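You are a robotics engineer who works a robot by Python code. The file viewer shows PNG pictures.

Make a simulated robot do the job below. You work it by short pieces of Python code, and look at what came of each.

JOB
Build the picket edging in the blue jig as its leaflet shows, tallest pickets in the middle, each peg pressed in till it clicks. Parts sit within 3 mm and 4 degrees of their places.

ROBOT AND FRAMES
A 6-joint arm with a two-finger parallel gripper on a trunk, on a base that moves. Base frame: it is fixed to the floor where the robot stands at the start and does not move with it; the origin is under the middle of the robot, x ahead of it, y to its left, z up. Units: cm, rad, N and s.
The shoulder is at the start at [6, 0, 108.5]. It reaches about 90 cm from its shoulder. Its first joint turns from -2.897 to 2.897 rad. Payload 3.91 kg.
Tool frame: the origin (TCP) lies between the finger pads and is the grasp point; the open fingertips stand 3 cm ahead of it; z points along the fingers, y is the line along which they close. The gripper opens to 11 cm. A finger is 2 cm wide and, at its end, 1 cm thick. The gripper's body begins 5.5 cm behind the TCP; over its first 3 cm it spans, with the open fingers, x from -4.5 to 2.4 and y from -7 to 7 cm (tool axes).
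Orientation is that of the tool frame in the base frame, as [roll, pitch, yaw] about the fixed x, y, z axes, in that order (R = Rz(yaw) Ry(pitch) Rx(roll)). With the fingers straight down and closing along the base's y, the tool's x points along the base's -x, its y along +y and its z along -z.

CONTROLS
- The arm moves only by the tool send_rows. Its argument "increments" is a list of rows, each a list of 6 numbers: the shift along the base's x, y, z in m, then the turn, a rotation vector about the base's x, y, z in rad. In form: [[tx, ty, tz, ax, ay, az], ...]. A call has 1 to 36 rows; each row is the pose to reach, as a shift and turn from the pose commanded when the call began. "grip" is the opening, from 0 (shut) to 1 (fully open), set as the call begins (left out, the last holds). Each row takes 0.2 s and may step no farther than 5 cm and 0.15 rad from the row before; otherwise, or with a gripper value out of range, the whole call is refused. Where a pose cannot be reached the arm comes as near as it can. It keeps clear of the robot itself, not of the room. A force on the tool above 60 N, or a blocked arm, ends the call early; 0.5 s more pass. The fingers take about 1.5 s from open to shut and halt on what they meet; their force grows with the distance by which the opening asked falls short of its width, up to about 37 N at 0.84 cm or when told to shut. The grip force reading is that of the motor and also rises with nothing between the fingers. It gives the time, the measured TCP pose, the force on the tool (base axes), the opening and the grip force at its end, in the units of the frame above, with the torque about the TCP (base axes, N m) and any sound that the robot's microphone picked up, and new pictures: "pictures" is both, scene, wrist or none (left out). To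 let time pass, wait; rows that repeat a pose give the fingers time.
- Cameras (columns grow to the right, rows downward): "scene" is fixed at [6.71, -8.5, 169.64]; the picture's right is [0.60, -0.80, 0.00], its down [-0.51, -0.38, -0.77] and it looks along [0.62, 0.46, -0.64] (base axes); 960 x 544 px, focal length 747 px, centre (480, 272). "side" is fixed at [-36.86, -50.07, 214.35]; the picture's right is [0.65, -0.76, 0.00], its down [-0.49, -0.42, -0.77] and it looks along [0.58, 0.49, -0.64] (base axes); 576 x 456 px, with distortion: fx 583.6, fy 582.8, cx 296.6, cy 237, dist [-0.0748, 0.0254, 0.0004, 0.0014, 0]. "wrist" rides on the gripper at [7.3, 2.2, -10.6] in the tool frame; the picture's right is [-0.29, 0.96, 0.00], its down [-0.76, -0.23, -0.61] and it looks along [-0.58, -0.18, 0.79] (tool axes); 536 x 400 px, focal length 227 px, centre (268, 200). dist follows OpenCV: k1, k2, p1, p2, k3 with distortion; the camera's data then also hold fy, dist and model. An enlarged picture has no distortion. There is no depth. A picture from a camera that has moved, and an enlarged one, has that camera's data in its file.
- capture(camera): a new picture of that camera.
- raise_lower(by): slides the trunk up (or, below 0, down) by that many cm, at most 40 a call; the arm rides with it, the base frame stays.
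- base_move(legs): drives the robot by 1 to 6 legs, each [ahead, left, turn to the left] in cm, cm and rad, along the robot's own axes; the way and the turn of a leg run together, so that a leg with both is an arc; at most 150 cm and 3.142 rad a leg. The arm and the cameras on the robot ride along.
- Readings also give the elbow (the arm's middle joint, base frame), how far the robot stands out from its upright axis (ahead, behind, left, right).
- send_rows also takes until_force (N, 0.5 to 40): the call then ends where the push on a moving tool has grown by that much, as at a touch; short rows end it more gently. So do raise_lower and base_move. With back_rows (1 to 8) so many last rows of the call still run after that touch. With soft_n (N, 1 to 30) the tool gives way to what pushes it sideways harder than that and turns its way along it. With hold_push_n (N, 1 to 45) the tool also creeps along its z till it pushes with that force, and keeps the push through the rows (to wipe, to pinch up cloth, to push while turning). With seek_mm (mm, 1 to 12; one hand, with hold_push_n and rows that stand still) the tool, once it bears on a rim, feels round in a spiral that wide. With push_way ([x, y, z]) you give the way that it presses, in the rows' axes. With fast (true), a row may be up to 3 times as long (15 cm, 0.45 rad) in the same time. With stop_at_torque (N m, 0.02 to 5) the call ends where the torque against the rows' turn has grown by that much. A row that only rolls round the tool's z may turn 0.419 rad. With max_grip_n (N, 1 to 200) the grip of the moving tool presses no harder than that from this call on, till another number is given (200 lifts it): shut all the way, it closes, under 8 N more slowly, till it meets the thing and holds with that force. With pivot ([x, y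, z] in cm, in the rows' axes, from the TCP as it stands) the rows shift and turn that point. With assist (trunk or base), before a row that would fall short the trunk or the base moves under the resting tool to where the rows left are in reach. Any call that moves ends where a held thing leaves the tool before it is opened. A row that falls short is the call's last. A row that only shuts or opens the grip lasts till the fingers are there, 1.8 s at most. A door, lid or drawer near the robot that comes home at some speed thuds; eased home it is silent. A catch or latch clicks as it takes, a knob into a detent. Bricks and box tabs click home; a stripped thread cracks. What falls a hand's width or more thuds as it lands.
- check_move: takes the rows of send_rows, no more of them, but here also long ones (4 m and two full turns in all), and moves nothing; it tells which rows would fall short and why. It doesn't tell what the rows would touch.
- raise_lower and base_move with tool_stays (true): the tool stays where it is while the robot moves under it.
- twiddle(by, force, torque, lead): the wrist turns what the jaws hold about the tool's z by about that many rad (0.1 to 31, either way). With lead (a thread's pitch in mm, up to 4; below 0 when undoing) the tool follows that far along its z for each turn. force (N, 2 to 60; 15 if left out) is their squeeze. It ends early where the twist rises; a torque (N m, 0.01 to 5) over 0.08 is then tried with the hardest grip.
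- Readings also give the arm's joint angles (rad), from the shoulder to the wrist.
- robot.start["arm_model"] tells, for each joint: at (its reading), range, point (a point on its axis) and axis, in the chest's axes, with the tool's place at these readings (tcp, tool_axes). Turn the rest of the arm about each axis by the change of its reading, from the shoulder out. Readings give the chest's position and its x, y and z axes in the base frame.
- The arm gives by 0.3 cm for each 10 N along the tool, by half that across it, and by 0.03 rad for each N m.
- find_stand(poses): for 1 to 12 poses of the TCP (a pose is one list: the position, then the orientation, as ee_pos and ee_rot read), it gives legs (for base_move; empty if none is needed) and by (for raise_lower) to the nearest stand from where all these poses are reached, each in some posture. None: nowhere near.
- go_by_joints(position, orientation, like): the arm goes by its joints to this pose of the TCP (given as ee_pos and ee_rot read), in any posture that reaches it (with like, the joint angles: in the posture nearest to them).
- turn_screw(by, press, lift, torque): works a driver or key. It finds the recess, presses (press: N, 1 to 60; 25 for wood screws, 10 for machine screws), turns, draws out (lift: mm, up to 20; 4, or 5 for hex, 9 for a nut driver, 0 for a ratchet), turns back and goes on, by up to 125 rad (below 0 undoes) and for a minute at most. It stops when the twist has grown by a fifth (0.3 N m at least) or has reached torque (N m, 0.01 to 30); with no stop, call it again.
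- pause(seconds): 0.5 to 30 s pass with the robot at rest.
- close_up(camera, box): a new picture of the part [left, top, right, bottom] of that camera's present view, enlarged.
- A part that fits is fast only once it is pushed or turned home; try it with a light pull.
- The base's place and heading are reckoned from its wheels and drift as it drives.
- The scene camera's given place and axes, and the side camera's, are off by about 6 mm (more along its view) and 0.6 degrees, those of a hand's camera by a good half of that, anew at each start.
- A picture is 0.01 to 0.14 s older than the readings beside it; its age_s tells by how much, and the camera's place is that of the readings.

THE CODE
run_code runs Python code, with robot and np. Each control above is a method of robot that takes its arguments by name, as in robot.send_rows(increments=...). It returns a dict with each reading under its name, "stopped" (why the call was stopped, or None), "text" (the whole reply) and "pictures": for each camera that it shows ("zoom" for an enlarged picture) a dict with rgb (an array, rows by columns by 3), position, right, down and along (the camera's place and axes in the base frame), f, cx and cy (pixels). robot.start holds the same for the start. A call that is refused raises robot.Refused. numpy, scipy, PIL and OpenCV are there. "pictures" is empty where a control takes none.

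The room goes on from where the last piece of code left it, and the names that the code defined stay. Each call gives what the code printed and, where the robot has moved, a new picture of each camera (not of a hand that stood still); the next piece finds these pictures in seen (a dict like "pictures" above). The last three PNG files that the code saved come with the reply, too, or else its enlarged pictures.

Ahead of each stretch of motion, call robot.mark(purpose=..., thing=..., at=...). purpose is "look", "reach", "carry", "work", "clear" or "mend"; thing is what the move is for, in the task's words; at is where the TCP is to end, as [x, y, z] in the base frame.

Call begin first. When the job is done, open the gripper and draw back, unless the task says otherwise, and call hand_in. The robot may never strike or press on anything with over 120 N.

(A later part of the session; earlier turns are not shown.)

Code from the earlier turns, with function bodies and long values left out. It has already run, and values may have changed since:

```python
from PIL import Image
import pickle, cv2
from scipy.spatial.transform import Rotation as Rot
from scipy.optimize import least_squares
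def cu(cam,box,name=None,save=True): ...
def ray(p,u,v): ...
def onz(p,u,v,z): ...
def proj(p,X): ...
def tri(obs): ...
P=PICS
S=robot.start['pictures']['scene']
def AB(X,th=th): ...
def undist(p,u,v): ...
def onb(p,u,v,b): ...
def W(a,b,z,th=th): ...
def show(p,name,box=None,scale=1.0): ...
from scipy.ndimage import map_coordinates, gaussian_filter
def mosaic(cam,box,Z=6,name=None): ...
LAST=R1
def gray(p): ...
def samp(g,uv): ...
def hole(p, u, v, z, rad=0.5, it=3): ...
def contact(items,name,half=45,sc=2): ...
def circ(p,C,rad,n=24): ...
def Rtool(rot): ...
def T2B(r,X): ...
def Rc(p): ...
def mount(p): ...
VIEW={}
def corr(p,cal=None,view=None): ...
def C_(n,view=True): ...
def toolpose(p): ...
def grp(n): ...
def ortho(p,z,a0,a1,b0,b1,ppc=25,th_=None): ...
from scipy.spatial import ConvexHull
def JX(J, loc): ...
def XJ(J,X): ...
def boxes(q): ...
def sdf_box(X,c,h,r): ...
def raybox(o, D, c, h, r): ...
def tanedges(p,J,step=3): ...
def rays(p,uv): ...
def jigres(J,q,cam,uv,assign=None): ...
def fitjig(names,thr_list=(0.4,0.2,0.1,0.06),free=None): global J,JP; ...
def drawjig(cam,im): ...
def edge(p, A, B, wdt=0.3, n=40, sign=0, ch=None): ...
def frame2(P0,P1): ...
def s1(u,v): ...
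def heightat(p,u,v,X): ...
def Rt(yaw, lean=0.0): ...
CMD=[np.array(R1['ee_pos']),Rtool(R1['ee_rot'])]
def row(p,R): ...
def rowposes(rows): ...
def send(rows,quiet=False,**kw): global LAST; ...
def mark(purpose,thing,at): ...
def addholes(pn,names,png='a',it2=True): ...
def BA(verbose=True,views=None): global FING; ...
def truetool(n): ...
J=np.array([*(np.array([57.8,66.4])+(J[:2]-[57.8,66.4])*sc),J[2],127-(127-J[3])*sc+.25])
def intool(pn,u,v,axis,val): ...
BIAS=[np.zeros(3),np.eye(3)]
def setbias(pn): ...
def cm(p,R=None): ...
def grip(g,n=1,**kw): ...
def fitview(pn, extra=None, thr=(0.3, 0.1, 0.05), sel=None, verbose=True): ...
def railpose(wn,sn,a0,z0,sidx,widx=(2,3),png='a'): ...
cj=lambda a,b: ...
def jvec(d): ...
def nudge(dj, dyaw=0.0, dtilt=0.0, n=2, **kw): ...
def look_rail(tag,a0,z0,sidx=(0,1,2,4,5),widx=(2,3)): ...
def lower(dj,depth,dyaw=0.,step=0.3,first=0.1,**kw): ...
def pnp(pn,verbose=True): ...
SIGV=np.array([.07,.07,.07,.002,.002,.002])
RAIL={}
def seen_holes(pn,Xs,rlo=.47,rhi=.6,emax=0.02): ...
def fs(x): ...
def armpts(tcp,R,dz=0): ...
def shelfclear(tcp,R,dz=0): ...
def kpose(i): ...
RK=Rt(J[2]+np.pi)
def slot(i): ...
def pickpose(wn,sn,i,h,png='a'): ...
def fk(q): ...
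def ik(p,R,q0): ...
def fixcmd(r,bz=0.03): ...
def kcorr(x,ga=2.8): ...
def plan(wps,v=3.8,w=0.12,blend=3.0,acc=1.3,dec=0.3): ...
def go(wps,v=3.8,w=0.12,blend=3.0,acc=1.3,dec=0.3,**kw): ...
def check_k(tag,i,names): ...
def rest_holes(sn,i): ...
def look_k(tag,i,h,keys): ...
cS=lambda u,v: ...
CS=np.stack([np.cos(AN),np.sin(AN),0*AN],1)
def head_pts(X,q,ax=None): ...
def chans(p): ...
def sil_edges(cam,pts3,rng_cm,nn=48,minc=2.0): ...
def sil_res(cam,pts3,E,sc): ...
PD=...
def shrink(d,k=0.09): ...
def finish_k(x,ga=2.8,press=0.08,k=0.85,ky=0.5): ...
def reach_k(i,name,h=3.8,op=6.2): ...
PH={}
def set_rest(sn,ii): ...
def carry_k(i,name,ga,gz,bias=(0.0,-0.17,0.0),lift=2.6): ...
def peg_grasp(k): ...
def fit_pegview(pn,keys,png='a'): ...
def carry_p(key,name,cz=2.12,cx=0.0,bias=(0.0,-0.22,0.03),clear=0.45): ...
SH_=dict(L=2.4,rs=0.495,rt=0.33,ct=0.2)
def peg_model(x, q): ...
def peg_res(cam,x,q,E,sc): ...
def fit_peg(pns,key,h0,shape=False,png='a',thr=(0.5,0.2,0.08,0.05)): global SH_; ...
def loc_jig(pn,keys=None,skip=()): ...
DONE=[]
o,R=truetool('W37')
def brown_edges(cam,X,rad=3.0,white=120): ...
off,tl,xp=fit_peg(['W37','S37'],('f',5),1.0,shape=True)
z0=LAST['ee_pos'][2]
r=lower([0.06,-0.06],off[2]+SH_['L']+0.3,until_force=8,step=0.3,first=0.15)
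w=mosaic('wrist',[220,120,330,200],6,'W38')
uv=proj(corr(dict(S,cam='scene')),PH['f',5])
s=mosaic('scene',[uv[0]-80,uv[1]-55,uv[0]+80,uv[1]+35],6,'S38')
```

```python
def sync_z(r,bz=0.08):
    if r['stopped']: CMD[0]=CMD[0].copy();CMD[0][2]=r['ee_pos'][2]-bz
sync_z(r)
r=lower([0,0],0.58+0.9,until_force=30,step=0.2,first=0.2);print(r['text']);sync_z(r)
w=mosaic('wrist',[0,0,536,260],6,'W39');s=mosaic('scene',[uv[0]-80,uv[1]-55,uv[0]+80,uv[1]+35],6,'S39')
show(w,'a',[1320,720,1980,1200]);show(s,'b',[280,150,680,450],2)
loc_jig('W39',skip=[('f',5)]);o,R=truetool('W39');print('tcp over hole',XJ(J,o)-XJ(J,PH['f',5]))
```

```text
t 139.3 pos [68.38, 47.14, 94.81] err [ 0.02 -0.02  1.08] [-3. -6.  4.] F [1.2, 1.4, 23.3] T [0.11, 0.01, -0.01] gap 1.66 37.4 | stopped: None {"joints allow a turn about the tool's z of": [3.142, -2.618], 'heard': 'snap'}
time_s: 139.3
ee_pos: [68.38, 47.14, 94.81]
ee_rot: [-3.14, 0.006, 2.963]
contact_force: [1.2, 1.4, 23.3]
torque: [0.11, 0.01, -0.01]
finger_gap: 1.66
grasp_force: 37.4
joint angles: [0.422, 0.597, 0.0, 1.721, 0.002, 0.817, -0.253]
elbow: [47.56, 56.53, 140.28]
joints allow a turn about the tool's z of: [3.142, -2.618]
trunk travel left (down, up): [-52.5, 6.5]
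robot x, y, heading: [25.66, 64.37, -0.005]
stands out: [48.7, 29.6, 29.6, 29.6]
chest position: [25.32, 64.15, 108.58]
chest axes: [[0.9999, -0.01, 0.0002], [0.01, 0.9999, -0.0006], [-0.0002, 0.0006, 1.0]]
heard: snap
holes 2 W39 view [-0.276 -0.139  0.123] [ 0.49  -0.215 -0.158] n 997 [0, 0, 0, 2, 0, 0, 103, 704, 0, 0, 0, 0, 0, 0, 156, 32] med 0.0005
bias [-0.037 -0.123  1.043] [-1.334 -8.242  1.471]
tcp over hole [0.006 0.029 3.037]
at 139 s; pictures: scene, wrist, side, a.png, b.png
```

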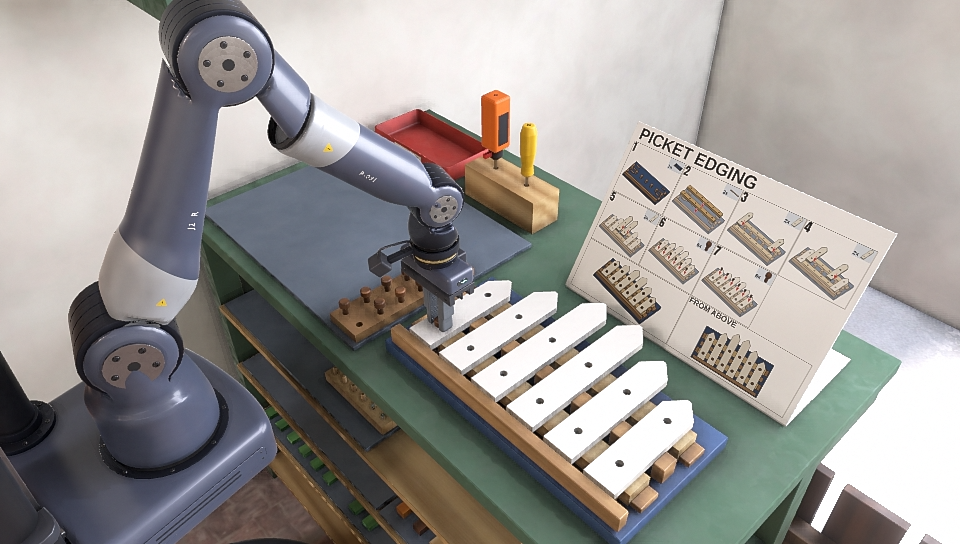

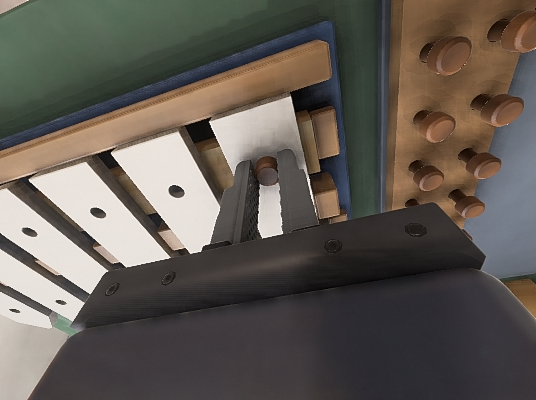

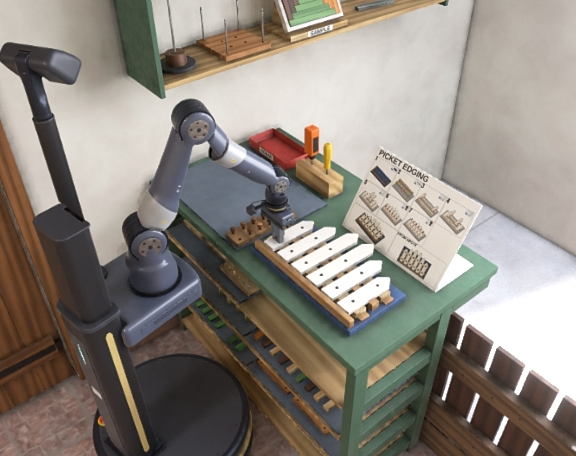

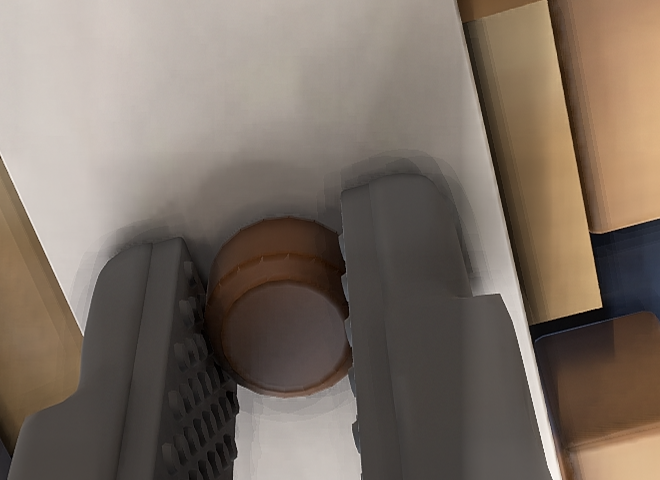

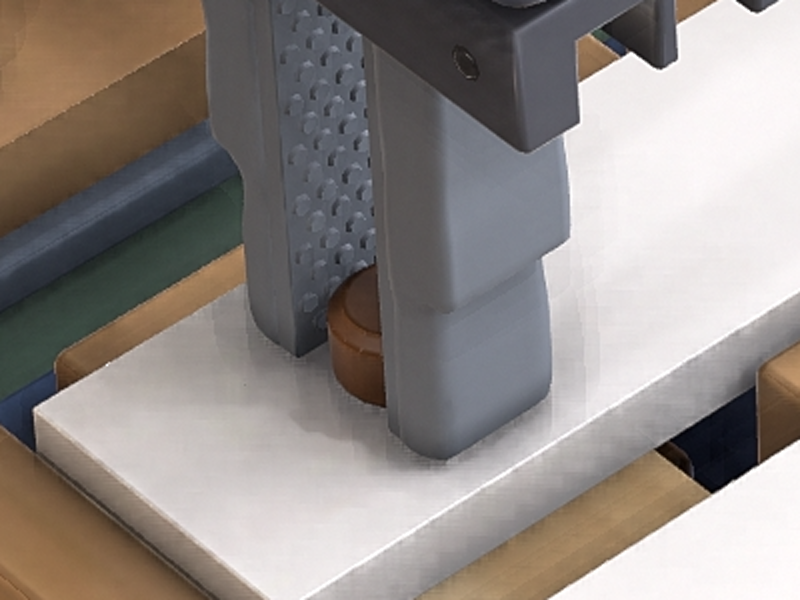

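```python
up=1.043-0.1+0.14
r=send([[0,0,z/100,0,0,0] for z in (0.55,up,up,up)]);print(r['text'])
w=mosaic('wrist',[0,0,536,260],6,'W40');loc_jig('W40',skip=[('f',5)]);o,R=truetool('W40');print('tcp over hole',XJ(J,o)-XJ(J,PH['f',5]))
s=mosaic('scene',[uv[0]-80,uv[1]-55,uv[0]+80,uv[1]+35],6,'S40')
a_=P['S39']['rgb'][150:500,280:680];b_=P['S40']['rgb'][150:500,280:680];show(np.hstack([a_,b_]),'a',scale=1.8)
```

```text
t 140.2 pos [68.35, 47.16, 94.96] err [-0.01 -0.    0.15] [ 0. -1.  2.] F [3.0, 0.4, -3.2] T [0.04, -0.09, 0.04] gap 1.63 37.3 | stopped: None {'mean force': [2.51, 0.18, -3.48], "joints allow a turn about the tool's z of": [3.142, -2.618]}
time_s: 140.2
ee_pos: [68.35, 47.16, 94.96]
ee_rot: [3.141, 0.001, 2.961]
contact_force: [3.0, 0.4, -3.2]
mean force: [2.51, 0.18, -3.48]
torque: [0.04, -0.09, 0.04]
finger_gap: 1.63
grasp_force: 37.3
joint angles: [0.422, 0.592, 0.0, 1.723, 0.0, 0.824, -0.253]
elbow: [47.79, 56.49, 140.69]
joints allow a turn about the tool's z of: [3.142, -2.618]
trunk travel left (down, up): [-52.5, 6.5]
robot x, y, heading: [25.66, 64.37, -0.005]
stands out: [48.8, 29.6, 29.6, 29.6]
chest position: [25.6, 64.17, 108.46]
chest axes: [[0.9999, -0.0101, -0.001], [0.0101, 0.9999, 0.0], [0.001, 0.0, 1.0]]
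holes 2 W40 view [-0.089 -0.113 -0.004] [ 2.024 -1.335  1.462] n 987 [0, 0, 0, 7, 0, 0, 103, 714, 0, 0, 0, 0, 0, 0, 138, 25] med 0.0008
bias [-0.108 -0.146  0.001] [ 1.715 -4.132  2.216]
tcp over hole [-0.06  -0.007  3.078]
at 140 s; pictures: scene, wrist, side, a.png
```

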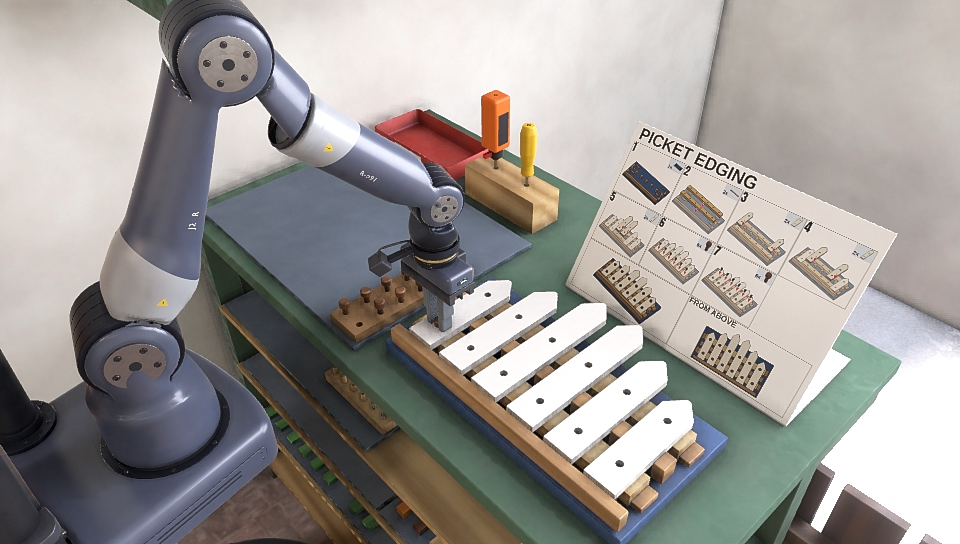

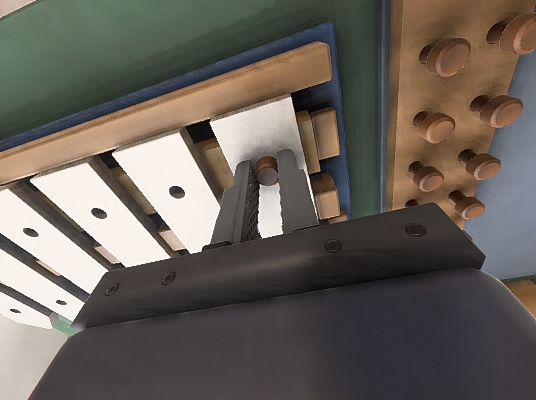

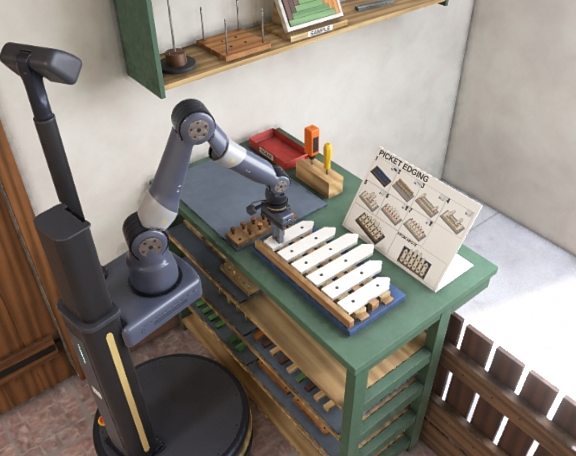

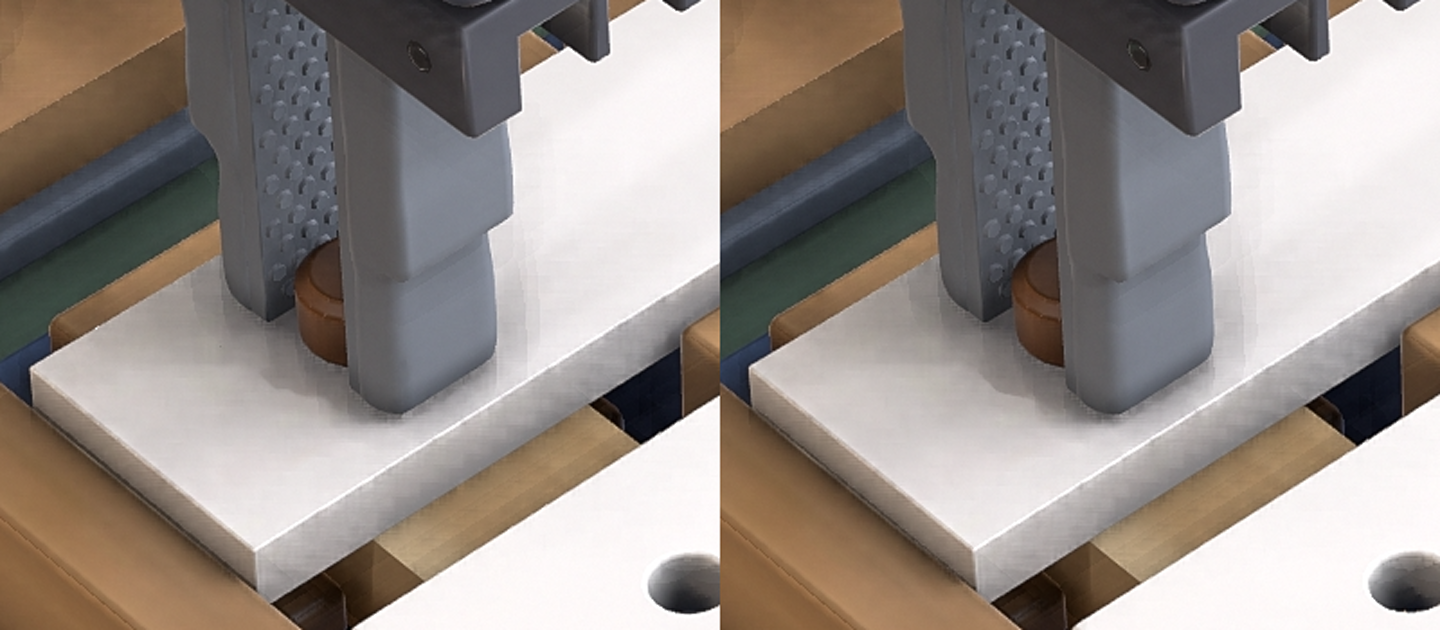

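```python
DONE.append(('f',5))
PZ=2.15;NV=[41]
def tag(): NV[0]+=1;return str(NV[0])
def update_holes():
    t='S'+tag();mosaic('scene',[400,270,720,500],6,t);cam=C_(t);out=[]
    for key in sorted(PH):
        if key in DONE: continue
        X=PH[key];uv=proj(cam,X)
        for _ in range(2): uv,rad,e,C=hole(cam,*uv,X[2],0.56)
        if e<0.015 and 0.52<rad<0.62: out.append(f"{key[0]}{key[1]}{(XJ(J,C)-XJ(J,RAIL[key]))[:2].round(2)}");PH[key]=C
        else: out.append(f'{key}?')
    print(' '.join(out));P[t].pop('g',None);return t
def fetch(k,others,bias=(-0.08,-0.17,0.03)):
    mark('clear','peg',CMD[0]+[0,0,2.4])
    r=grip(2.6/11)
    g=peg_grasp(k);mark('reach','peg',g)
    BIAS[0]=np.array(bias);BIAS[1]=Rot.from_rotvec([-.001,.001,.001]).as_matrix()
    up=CMD[0].copy();up[2]=97.5
    r=go([(up,None),cm([g[0],g[1],97.4],RK),cm(g)],blend=[(1.1,3.0),(3.0,2.0)])
    assert r['stopped'] is None and np.linalg.norm(r['contact_force'])<3
    t='W'+tag();mosaic('wrist',[200,100,380,240],6,t);c=fit_pegview(t,[k]+others,png='b')
    return c
c=fetch(('R',1),[('L',1)]);t=update_holes();show(P[t],'a',scale=0.5)
```

```text
t 141.3 pos [68.25, 47.19, 94.9] err [-0.11  0.03  0.09] [-2. -3.  2.] F [0.4, 0.6, -0.2] T [0.01, -0.01, -0.03] gap 2.63 0.2 | stopped: None {'mean force': [0.92, -0.17, -0.54], "joints allow a turn about the tool's z of": [3.142, -2.618]}
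t 143.8 pos [67.5, 58.96, 93.32] err [ 0.04 -0.09  0.27] [-3. -2.  5.] F [0.0, -0.6, 0.6] T [-0.03, -0.01, -0.04] gap 2.63 0.1 | stopped: None {"joints allow a turn about the tool's z of": [2.967, -2.967]}
W42 view [-0.019 -0.138  0.095] med 0.007 peg in tool [ 0.07  -0.021  2.314]
bias [-0.011 -0.16   0.194] [-1.776 -0.597  7.433]
f0[-0.02 -0.01] f1[ 0.03 -0.02] f2[ 0.02 -0.04] f3[-0.08  0.04] f4[-0.14  0.01] t0[-0.02  0.05] t1[ 0.05 -0.07] t2[ 0.05 -0.05] t3[-0.02 -0.01] t4[-0.08  0.01] t5[-0.04  0.04]
at 144 s; pictures: scene, wrist, side, b.png, a.png
```

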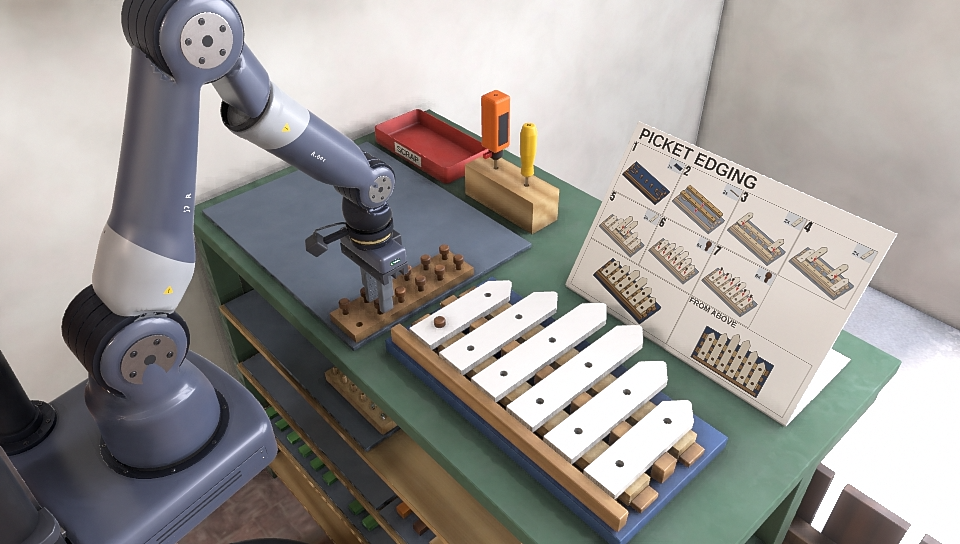

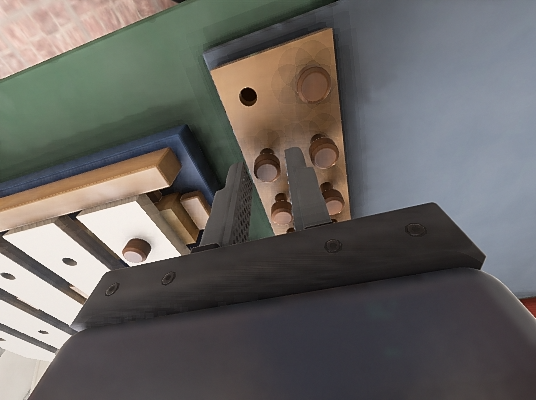

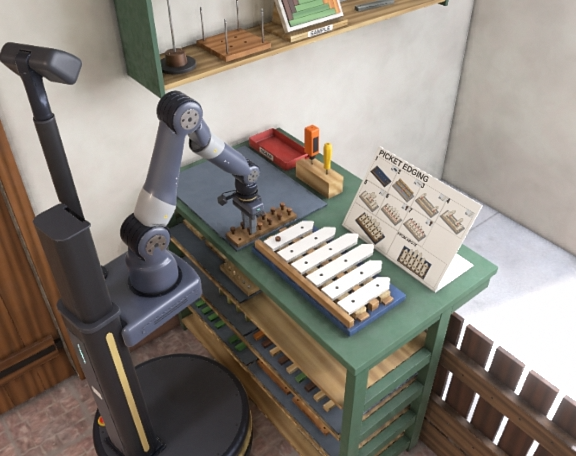

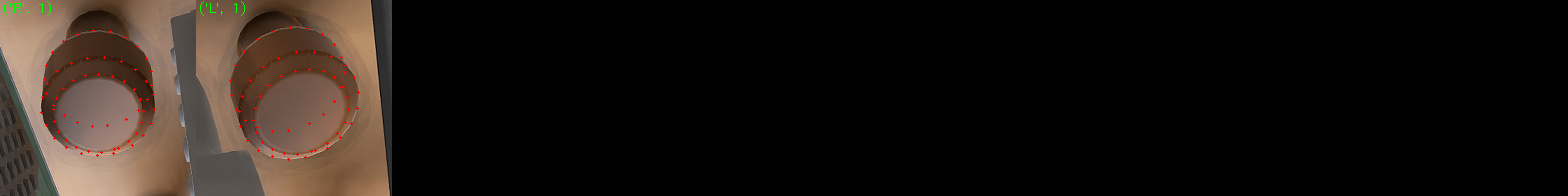

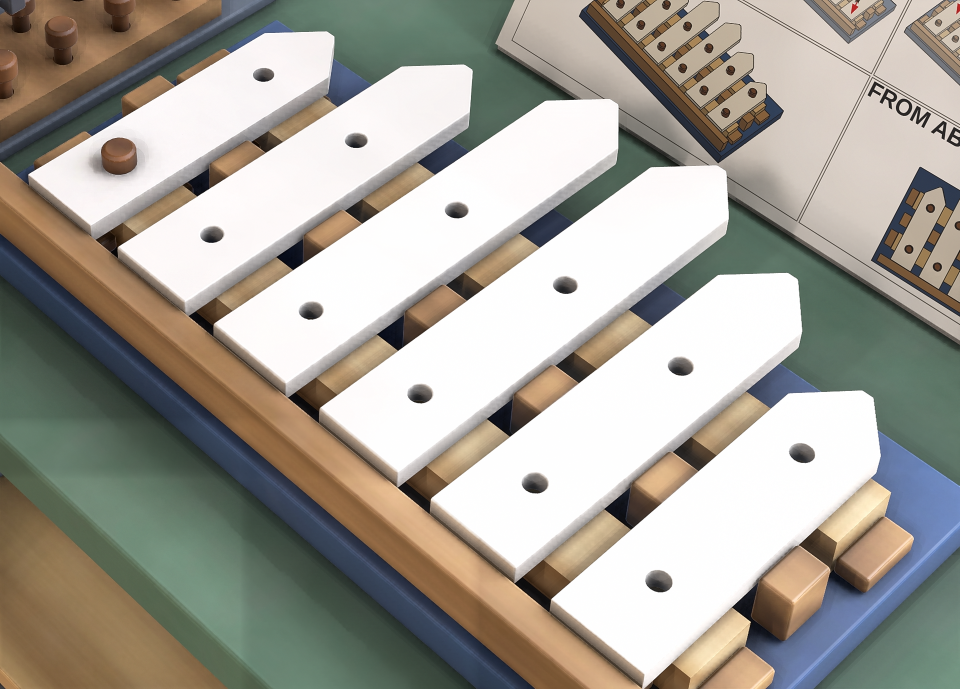

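```python
def take(c):
    dy=c[1]*0.7 if abs(c[1])>0.07 else 0.;dz=(2.17-c[2]) if abs(c[2]-2.17)>0.09 else 0.
    d=jvec([0,dy,dz])/100
    r=send([[*d,0,0,0]]*(3 if (dy or dz) else 1),grip=0.0)
    assert 1.5<r['finger_gap']<1.95 and r['stopped'] is None
    return c[2]+dz
def hover(key,name,cz,cx,bias=(-0.02,-0.17,0.08),clear=0.55):
    tg=PH[key]+jvec([cx,0,cz+PD['h']]);mark('carry',name,tg)
    BIAS[0]=np.array(bias);BIAS[1]=Rot.from_rotvec([.000,0,-.001]).as_matrix()
    up=CMD[0].copy();up[2]=100.0
    r=go([(up,None),cm([tg[0],tg[1],100.6],RK),cm(tg+[0,0,SH_['L']+clear])],blend=[(3.6,3.5),(3.0,1.2)])
    assert r['stopped'] is None
    t=tag();mosaic('wrist',[0,0,536,260],6,'W'+t);uv=proj(corr(dict(S,cam='scene')),PH[key]);mosaic('scene',[uv[0]-80,uv[1]-55,uv[0]+80,uv[1]+35],6,'S'+t)
    loc_jig('W'+t,skip=[key]);o,R=truetool('W'+t)
    h0=o[2]-PH[key][2]-cz-PD['h']-SH_['L']
    off,tl,xp=fit_peg(['W'+t,'S'+t],key,h0);print('tip in tool',R.T@(xp[:3]-o))
    return off,tl
cz=take(c)
off,tl=hover(('f',4),'peg for the foot row',cz,c[0])
```

```text
t 144.8 pos [67.5, 58.96, 93.21] err [ 0.04 -0.09  0.3 ] [-3.  0. -3.] F [0.3, 0.3, 0.5] T [-0.03, -0.03, 0.01] gap 1.67 36.8 | stopped: None {'mean force': [0.32, 0.03, 0.1], "joints allow a turn about the tool's z of": [2.967, -2.967]}
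t 147.5 pos [67.06, 40.15, 98.31] err [-0.03 -0.12  0.18] [-2. -1. -5.] F [0.3, 0.0, 0.0] T [-0.01, -0.01, -0.03] gap 1.67 37.0 | stopped: None {"joints allow a turn about the tool's z of": [3.316, -2.618]}
holes 5 W44 view [-0.103 -0.096  0.084] [ 1.34  -0.339  1.952] n 1209 [0, 0, 7, 0, 0, 0, 109, 798, 0, 0, 0, 0, 0, 0, 185, 110] med 0.0011
bias [-0.159 -0.175  0.248] [-0.428 -2.28  -5.49 ]
peg tip off hole [-0.128 -0.077  0.74 ] lean mrad [-5.492 16.875] n [147, 49] med 0.0026
tip in tool [ 0.076 -0.046  5.905]
at 148 s; pictures: scene, wrist, side, a.png
```

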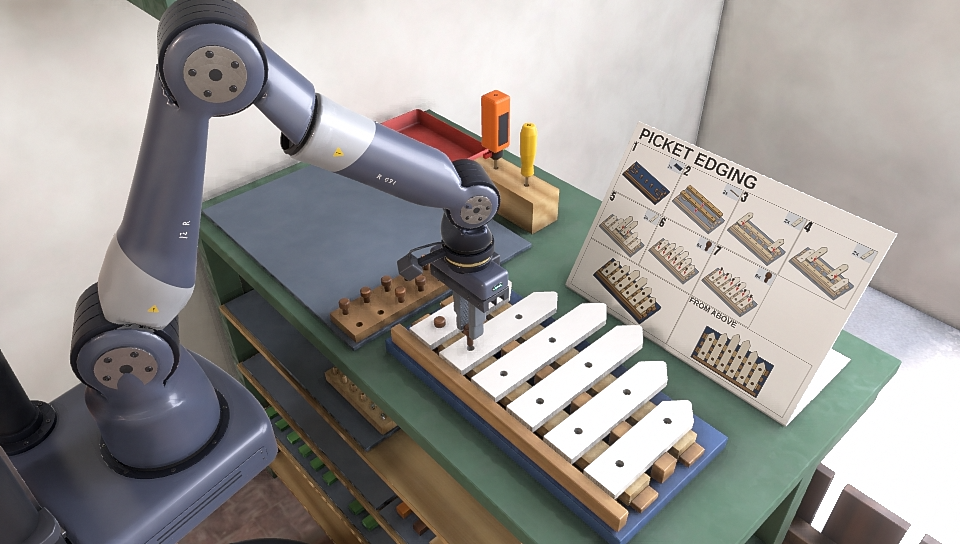

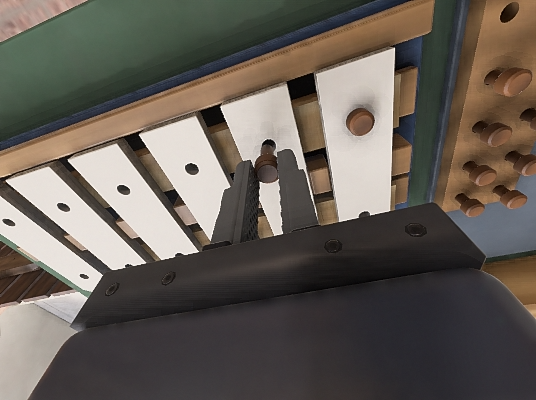

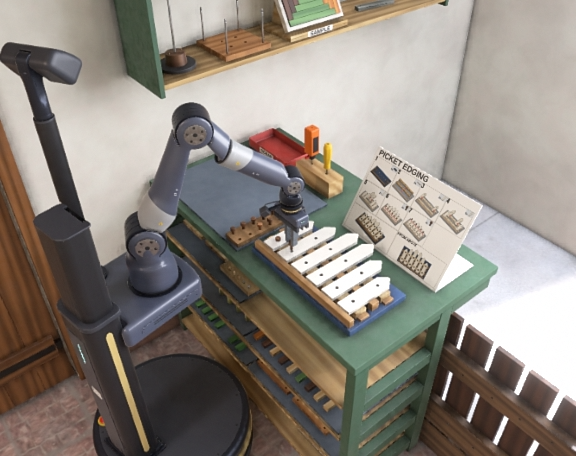

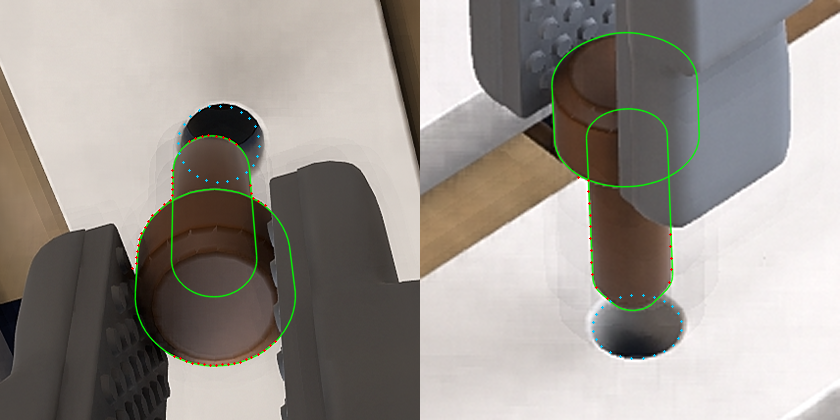

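```python
def insert(key,name,off,tl,extra=0.95):
    aim=(XJ(J,RAIL[key])-XJ(J,PH[key]))[:2]*0.5
    d=aim-(off[:2]+tl*1.5);d=[shrink(d[0],0.03),shrink(d[1],0.04)]
    depth=off[2]+SH_['L'];mark('work',name,CMD[0]-[0,0,depth]);z0=LAST['ee_pos'][2]
    zs=np.concatenate([[0.12],np.linspace(0.12,depth-0.5,8)[1:],np.linspace(depth-0.5,depth+extra,7)[1:]])
    r=send([[*(jvec([d[0],d[1],-z])/100),0,0,0] for z in zs],until_force=32);sync_z(r)
    print('corr',np.round(d,3),'down',round(z0-r['ee_pos'][2],2),'of',round(depth,2),'heard',r.get('heard'))
    return r
def pull(r):
    up=max(r['contact_force'][2],0)/25+0.15
    r=send([[0,0,z/100,0,0,0] for z in (up/2,up,up,up)],quiet=False);return r['mean force'][2]
r=insert(('f',4),'peg for the foot row',off,tl)
assert r.get('heard') and r['stopped'] is None
f=pull(r)
```

```text
t 150.8 pos [67.2, 40.26, 94.83] err [-0.07  0.01  1.06] [-2. -6. -5.] F [-1.0, 1.5, 17.7] T [0.02, 0.02, 0.03] gap 1.67 37.0 | stopped: None {"joints allow a turn about the tool's z of": [3.316, -2.618], 'heard': 'snap'}
corr [0.179 0.009] down 3.48 of 3.41 heard snap
t 151.6 pos [67.2, 40.27, 94.85] err [-0.07  0.02  0.22] [-2. -5. -4.] F [2.2, 0.1, -1.4] T [-0.02, -0.11, -0.05] gap 1.64 37.1 | stopped: None {'mean force': [1.86, 0.28, -1.29], "joints allow a turn about the tool's z of": [3.316, -2.618]}
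at 152 s; pictures: scene, wrist, side
```

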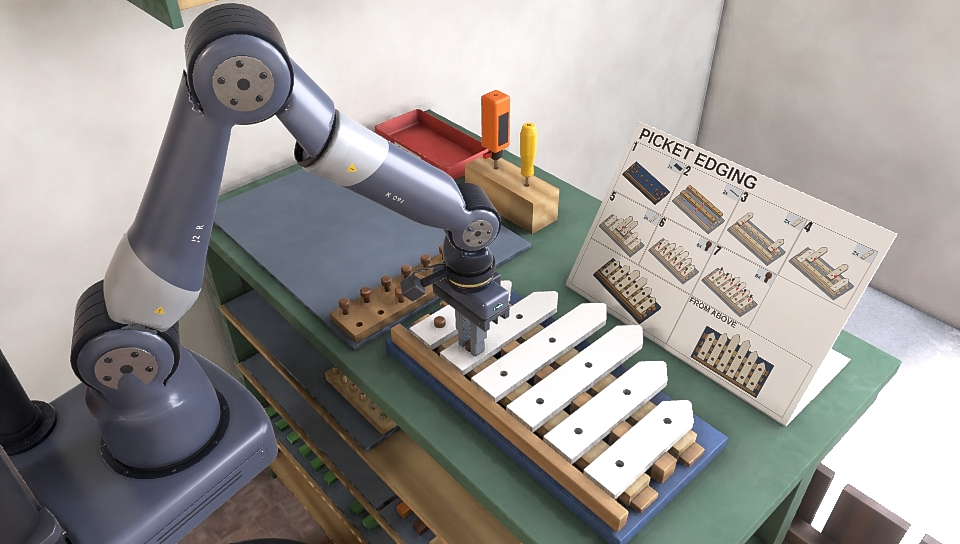

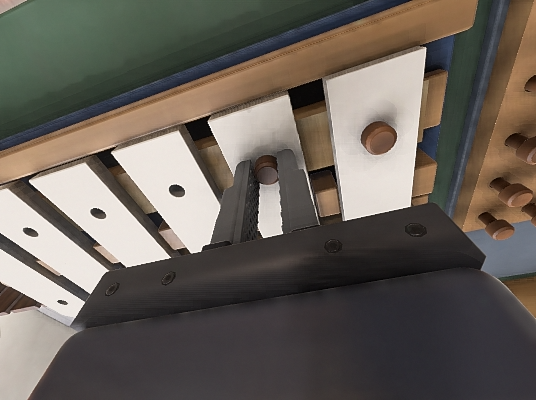

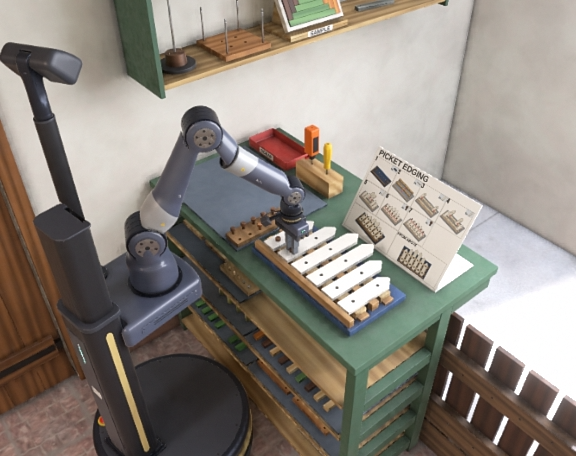

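```python
DONE.append(('f',4))
def pull(r):
    up=max(r['contact_force'][2],0)/23+0.17
    r=send([[0,0,z/100,0,0,0] for z in (up/2,up,up,up)],quiet=False);return r['mean force'][2]
def seat(key,pns):
    X=PH[key]+[0,0,PD['h']];cams=[]
    for n in pns:
        chans(P[n]);cams.append(C_(n))
    for rng in (0.25,0.1,0.05):
        data=[(c,*sil_edges(c,head_pts(X,PD),rng)) for c in cams]
        res=least_squares(lambda x:np.concatenate([sil_res(c,head_pts(x,PD),E,sc) for c,E,sc in data if len(E)]),X,loss='cauchy',f_scale=0.015);X=res.x
    d=XJ(J,X)-[{'f':-5,'t':5}[key[0]],7*(key[1]-2.5),3.4+PD['h']];print('seat',key,'off nominal',d,'med',np.median(abs(res.fun)).round(3));return d
c=fetch(('R',2),[('L',2)],bias=(-0.05,-0.17,0.12));ts=update_holes()
assert abs(c[1])<0.25 and abs(c[0])<0.3
cz=take(c)
off,tl=hover(('f',3),'peg for the foot row',cz,c[0],bias=(-0.08,-0.19,0.15))
for k in DONE: seat(k,[ts,'W%d'%NV[0]])
```

```text
t 152.2 pos [67.26, 40.27, 94.9] err [-0.01  0.02  0.27] [-1. -5.  5.] F [0.2, 0.0, 0.2] T [0.01, 0.03, 0.0] gap 2.65 0.1 | stopped: None {'mean force': [0.71, 0.22, -0.53], "joints allow a turn about the tool's z of": [3.316, -2.618]}
t 155.2 pos [71.67, 58.18, 93.21] err [ 0.11 -0.09  0.25] [-4. -3.  7.] F [0.1, -0.5, 0.2] T [0.0, 0.0, 0.01] gap 2.65 0.1 | stopped: None {"joints allow a turn about the tool's z of": [2.967, -2.967]}
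W45 view [-0.134  0.039  0.113] med 0.006 peg in tool [-0.062 -0.003  2.263]
bias [-0.123 -0.152  0.232] [-2.773 -4.335  9.066]
f0[-0.02 -0.02] f1[ 0.03 -0.02] f2[ 0.01 -0.05] f3[-0.08  0.04] t0[-0.02  0.05] t1[ 0.04 -0.07] t2[ 0.04 -0.06] t3[-0.03 -0.01] t4[ 0.01 -0.01] t5[-0.05  0.03]
t 156.6 pos [71.59, 58.24, 93.2] err [ 0.03 -0.03  0.33] [-2. -5. -4.] F [0.0, -0.7, -0.4] T [0.01, 0.02, -0.01] gap 1.65 37.0 | stopped: None {'mean force': [0.17, 0.34, 0.01], "joints allow a turn about the tool's z of": [2.967, -2.967]}
t 159.9 pos [65.79, 33.49, 98.29] err [-0.01  0.03  0.23] [-1. -6. -6.] F [-1.1, 0.8, -0.9] T [0.02, 0.0, -0.01] gap 1.62 37.2 | stopped: None {"joints allow a turn about the tool's z of": [3.491, -2.443]}
holes 4 W47 view [-0.224 -0.218  0.064] [ 0.338 -0.57  -0.576] n 1034 [0, 0, 0, 0, 15, 4, 18, 937, 0, 0, 0, 0, 0, 0, 38, 22] med 0.0008
bias [-0.123 -0.061  0.257] [-1.028 -7.054 -5.598]
peg tip off hole [-0.15   0.117  0.704] lean mrad [-9.662  6.513] n [154, 49] med 0.0028
tip in tool [ 0.063 -0.004  5.881]
seat ('f', 5) off nominal [-0.149 -0.113  0.062] med 0.008
seat ('f', 4) off nominal [-0.021 -0.113  0.065] med 0.009
at 160 s; pictures: scene, wrist, side, b.png, a.png
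```

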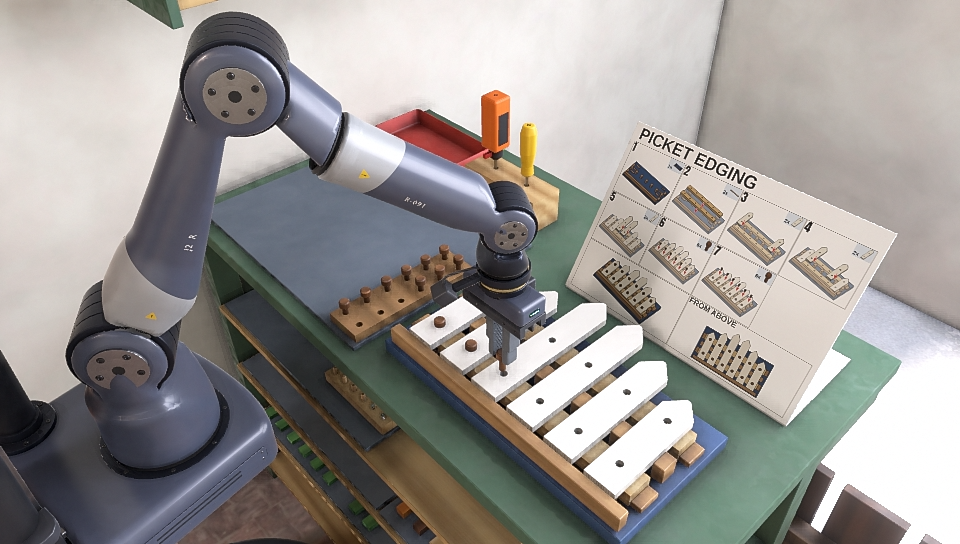

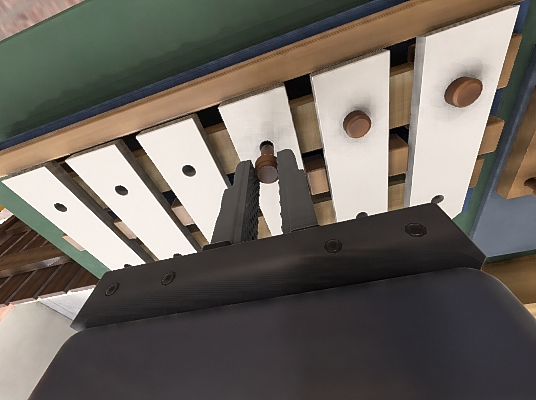

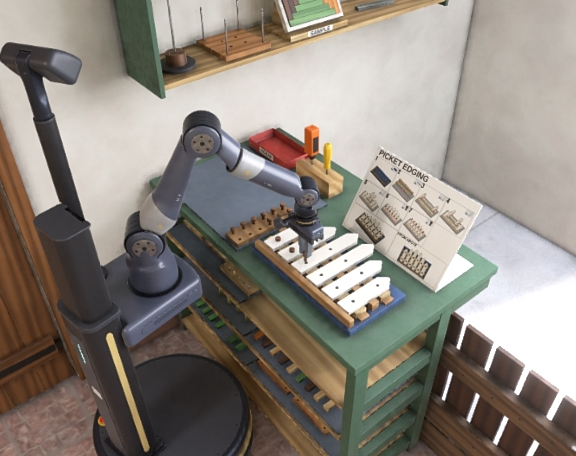

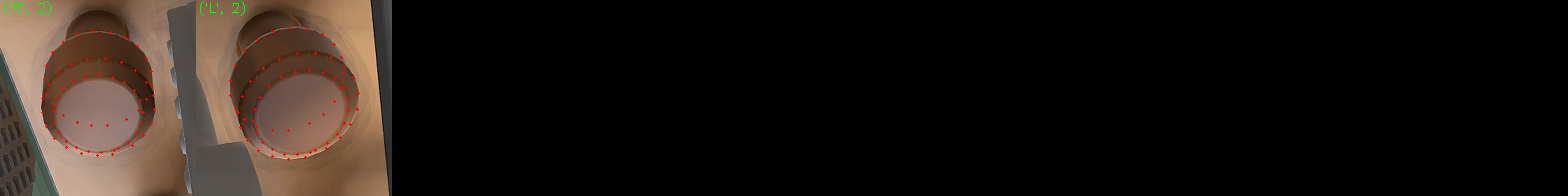

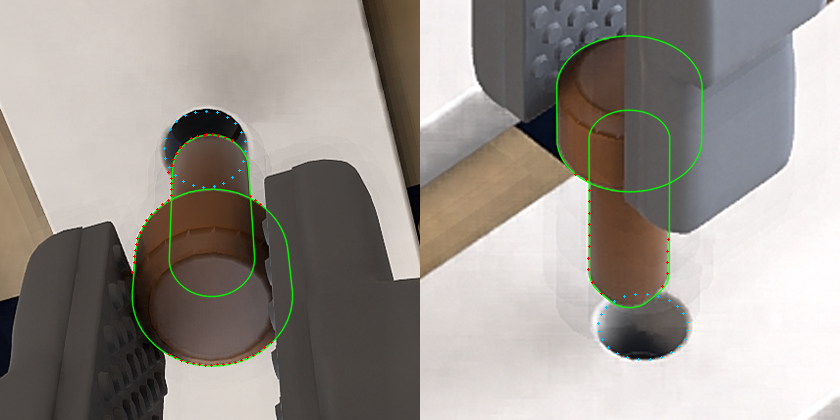

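```python
def press(key,name,off,tl):
    r=insert(key,name,off,tl,extra=1.0)
    assert r.get('heard')=='snap' and r['stopped'] is None,'no click'
    f=pull(r);assert f<-0.8,'pull'
    DONE.append(key)
def bring(k,others,key,name,b1=(-0.09,-0.16,0.22),b2=(-0.12,-0.13,0.24)):
    c=fetch(k,others,bias=b1);ts=update_holes()
    assert abs(c[1])<0.25 and abs(c[0])<0.35
    cz=take(c)
    off,tl=hover(key,name,cz,c[0],bias=b2)
    return off,tl,ts
FN='peg for the foot row'
press(('f',3),FN,off,tl)
off,tl,ts=bring(('R',3),[('L',3)],('f',2),FN)
seat(('f',3),[ts,'W%d'%NV[0]])
```

```text
t 162.9 pos [65.95, 33.37, 94.78] err [-0.    0.05  1.09] [-1. -6.  1.] F [-0.7, 1.7, 22.2] T [0.15, 0.09, 0.03] gap 1.62 37.7 | stopped: None {"joints allow a turn about the tool's z of": [3.491, -2.443], 'heard': 'snap'}
corr [ 0.176 -0.106] down 3.51 of 3.38 heard snap
t 164.0 pos [65.95, 33.38, 94.92] err [-0.    0.06  0.1 ] [ 3. -3.  0.] F [0.1, 1.1, -3.8] T [0.04, -0.01, 0.01] gap 1.62 37.3 | stopped: None {'mean force': [0.4, 0.15, -3.31], "joints allow a turn about the tool's z of": [3.491, -2.443]}
t 164.6 pos [66.08, 33.39, 94.88] err [0.13 0.07 0.06] [ 3. -3.  0.] F [0.1, 0.5, 0.2] T [-0.04, 0.01, -0.01] gap 2.62 0.1 | stopped: None {'mean force': [0.16, 0.27, -1.47], "joints allow a turn about the tool's z of": [3.491, -2.443]}
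t 167.9 pos [75.82, 57.39, 93.16] err [ 0.1 -0.1  0.3] [3. 0. 2.] F [-0.6, -0.1, 0.2] T [0.0, 0.01, 0.0] gap 2.62 0.1 | stopped: None {"joints allow a turn about the tool's z of": [2.967, -2.967]}
W48 view [ 0.054 -0.106  0.248] med 0.006 peg in tool [ 0.017 -0.004  2.254]
bias [-0.073 -0.166  0.324] [2.068 0.979 2.522]
f0[-0.04 -0.03] f1[ 0.01 -0.03] f2[ 0.01 -0.06] t0[-0.03  0.04] t1[ 0.03 -0.08] t2[ 0.04 -0.06] t3[-0.03 -0.02] t4[ 0.02 -0.04] t5[-0.03  0.01]
t 168.7 pos [75.8, 57.61, 93.26] err [0.08 0.12 0.4 ] [3. 0. 2.] F [0.2, 0.1, 0.0] T [0.02, 0.03, -0.01] gap 1.65 36.6 | stopped: None {'mean force': [-0.14, -0.07, 0.02], "joints allow a turn about the tool's z of": [2.967, -2.967]}
t 172.4 pos [64.74, 26.43, 98.37] err [0.03 0.04 0.31] [ 4. -1.  0.] F [0.4, 1.0, -0.5] T [0.0, 0.01, -0.01] gap 1.65 37.0 | stopped: None {"joints allow a turn about the tool's z of": [3.665, -2.269]}
holes 4 W50 view [-0.101  0.076  0.013] [-6.538 -1.953 -0.372] n 836 [0, 0, 0, 49, 0, 0, 0, 779, 0, 0, 0, 0, 0, 0, 0, 0, 0, 0, 0, 8] med 0.0008
bias [-0.023  0.068  0.195] [-4.277 -1.725 -0.409]
peg tip off hole [0.148 0.074 0.385] lean mrad [16.317 19.63 ] n [142, 51] med 0.007
tip in tool [-0.057 -0.115  6.133]
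seat ('f', 3) off nominal [ 0.156  0.071 -0.189] med 0.021
at 172 s; pictures: scene, wrist, side, b.png, a.png
```

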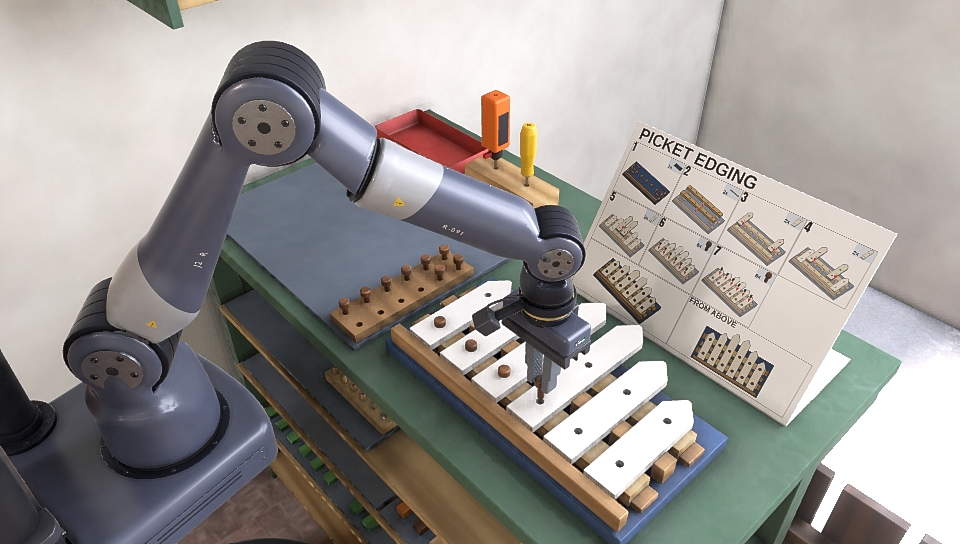

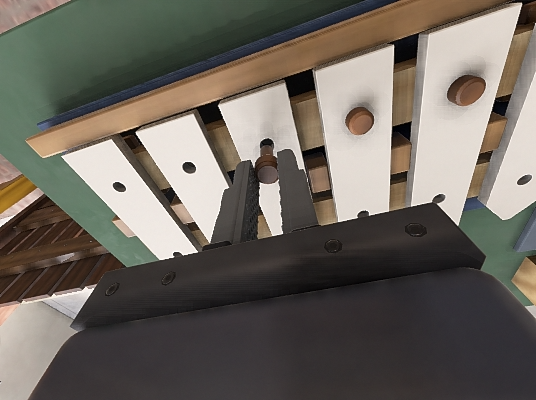

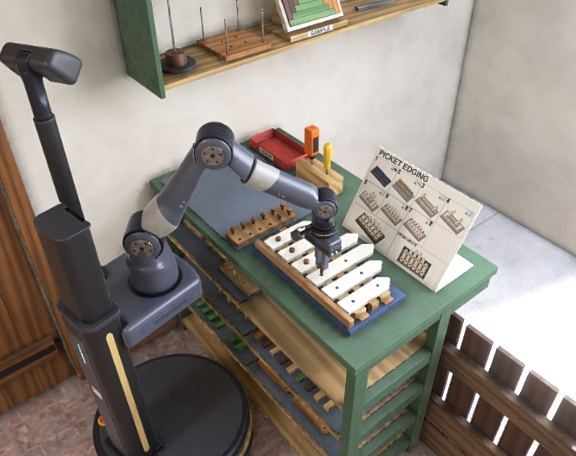

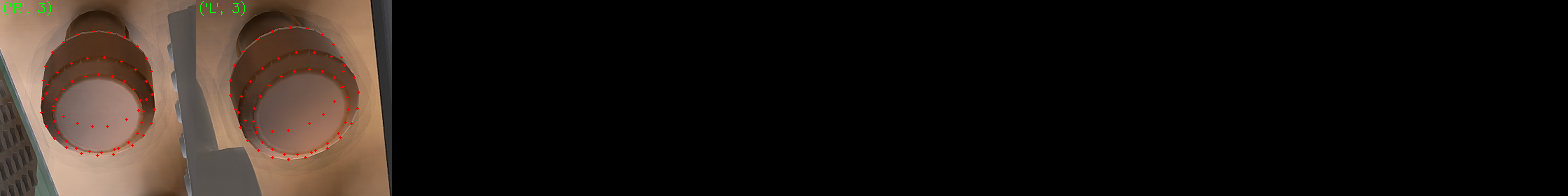

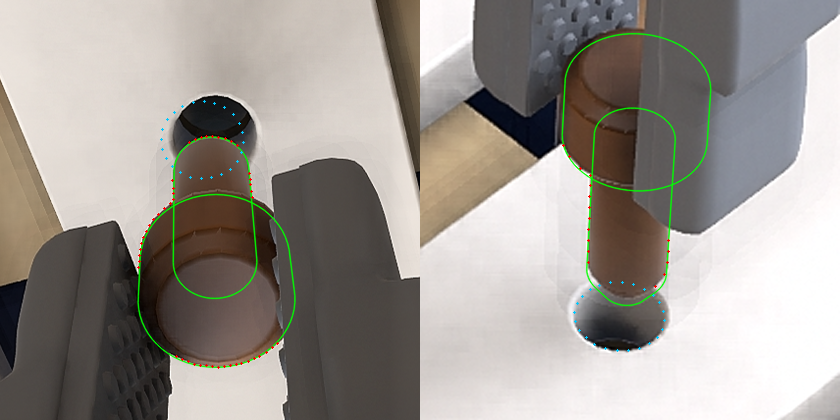

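```python
pn='W50';VIEW.pop(pn);cam=C_(pn);items=[]
for k,X in PH.items():
    if k in DONE: continue
    uv=proj(cam,X)
    if not(40<uv[0]<cam['rgb'].shape[1]-40 and 40<uv[1]<cam['rgb'].shape[0]-40): continue
    for _ in range(2): uv,rad,e,C=hole(cam,*uv,X[2],0.56)
    print(k,(uv/6).round(0),XJ(J,C)-XJ(J,X),round(rad,3),round(e,3));items.append((cam,uv,circ(cam,C,rad),str(k)))
contact(items,'a',half=80,sc=1.1)
```

```text
('f', 0) [119. 187.] [0.077 0.153 0.   ] 0.569 0.005
('f', 1) [189. 168.] [0.108 0.163 0.   ] 0.601 0.008
('t', 1) [232. 245.] [ 0.197 -0.008  0.   ] 0.858 0.026
('f', 2) [267. 146.] [0.109 0.143 0.   ] 0.604 0.014
('t', 2) [293. 227.] [-0.447  0.048  0.   ] 0.673 0.033
('t', 4) [439. 199.] [0.003 0.081 0.   ] 0.568 0.009
('t', 5) [524. 180.] [0.019 0.031 0.   ] 0.562 0.005
('t', 3) [363. 215.] [0.044 0.119 0.   ] 0.593 0.019
at 172 s; pictures: a.png
```

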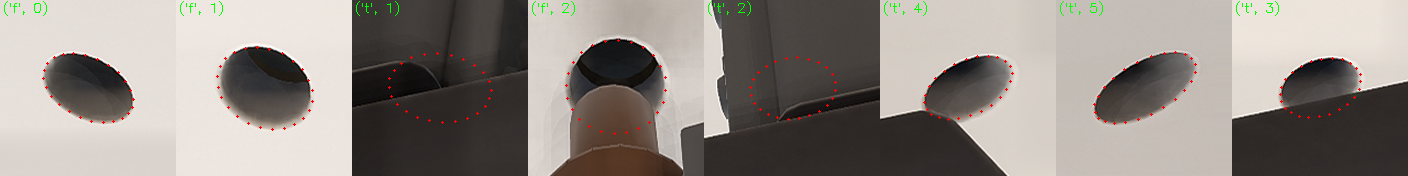

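```python
def loc_jig(pn,keys=None,skip=()):
    VIEW.pop(pn,None)
    ex=seen_holes(pn,[X for k,X in PH.items() if k not in skip and k not in DONE],0.53,0.63,0.012)+seen_holes(pn,[PH[k] for k in skip if k not in DONE],0.53,0.63,0.03)
    XX=np.array([e[0] for e in ex]);UV_=np.array([e[1] for e in ex])
    def f(x):
        cam=corr(P[pn],view=x);dd=(XX-cam['position'])@cam['along']
        return np.concatenate([((proj(cam,XX)-UV_)*(dd/cam['f'])[:,None]).ravel()/0.015,x/SIGV])
    VIEW[pn]=least_squares(f,np.zeros(6),loss='soft_l1',f_scale=2,x_scale=SIGV).x
    print('holes',len(ex),end=' ');fitview(pn,extra=ex,thr=(0.1,0.05));print('hole res mm',(abs(f(VIEW[pn])[:-6]).reshape(-1,2).max(1)*.15).round(2));setbias(pn)
loc_jig('W50',skip=[('f',2)])
off,tl,xp=fit_peg(['W50','S50'],('f',2),0.6);o,R=truetool('W50');print('tip in tool',R.T@(xp[:3]-o));seat(('f',3),[ts,'W50'])
```

```text
holes 4 W50 view [-0.185 -0.108  0.004] [-1.087 -8.301  0.17 ] n 835 [0, 0, 0, 8, 12, 9, 0, 806] med 0.0006
hole res mm [0.27 0.24 0.04 0.07]
bias [-0.106 -0.116  0.186] [ 1.174 -8.072  0.141]
peg tip off hole [ 0.035 -0.056  0.616] lean mrad [-7.119 26.243] n [150, 46] med 0.003
tip in tool [ 0.038 -0.087  5.891]
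seat ('f', 3) off nominal [-0.021 -0.115  0.077] med 0.01
at 172 s; pictures: a.png
```

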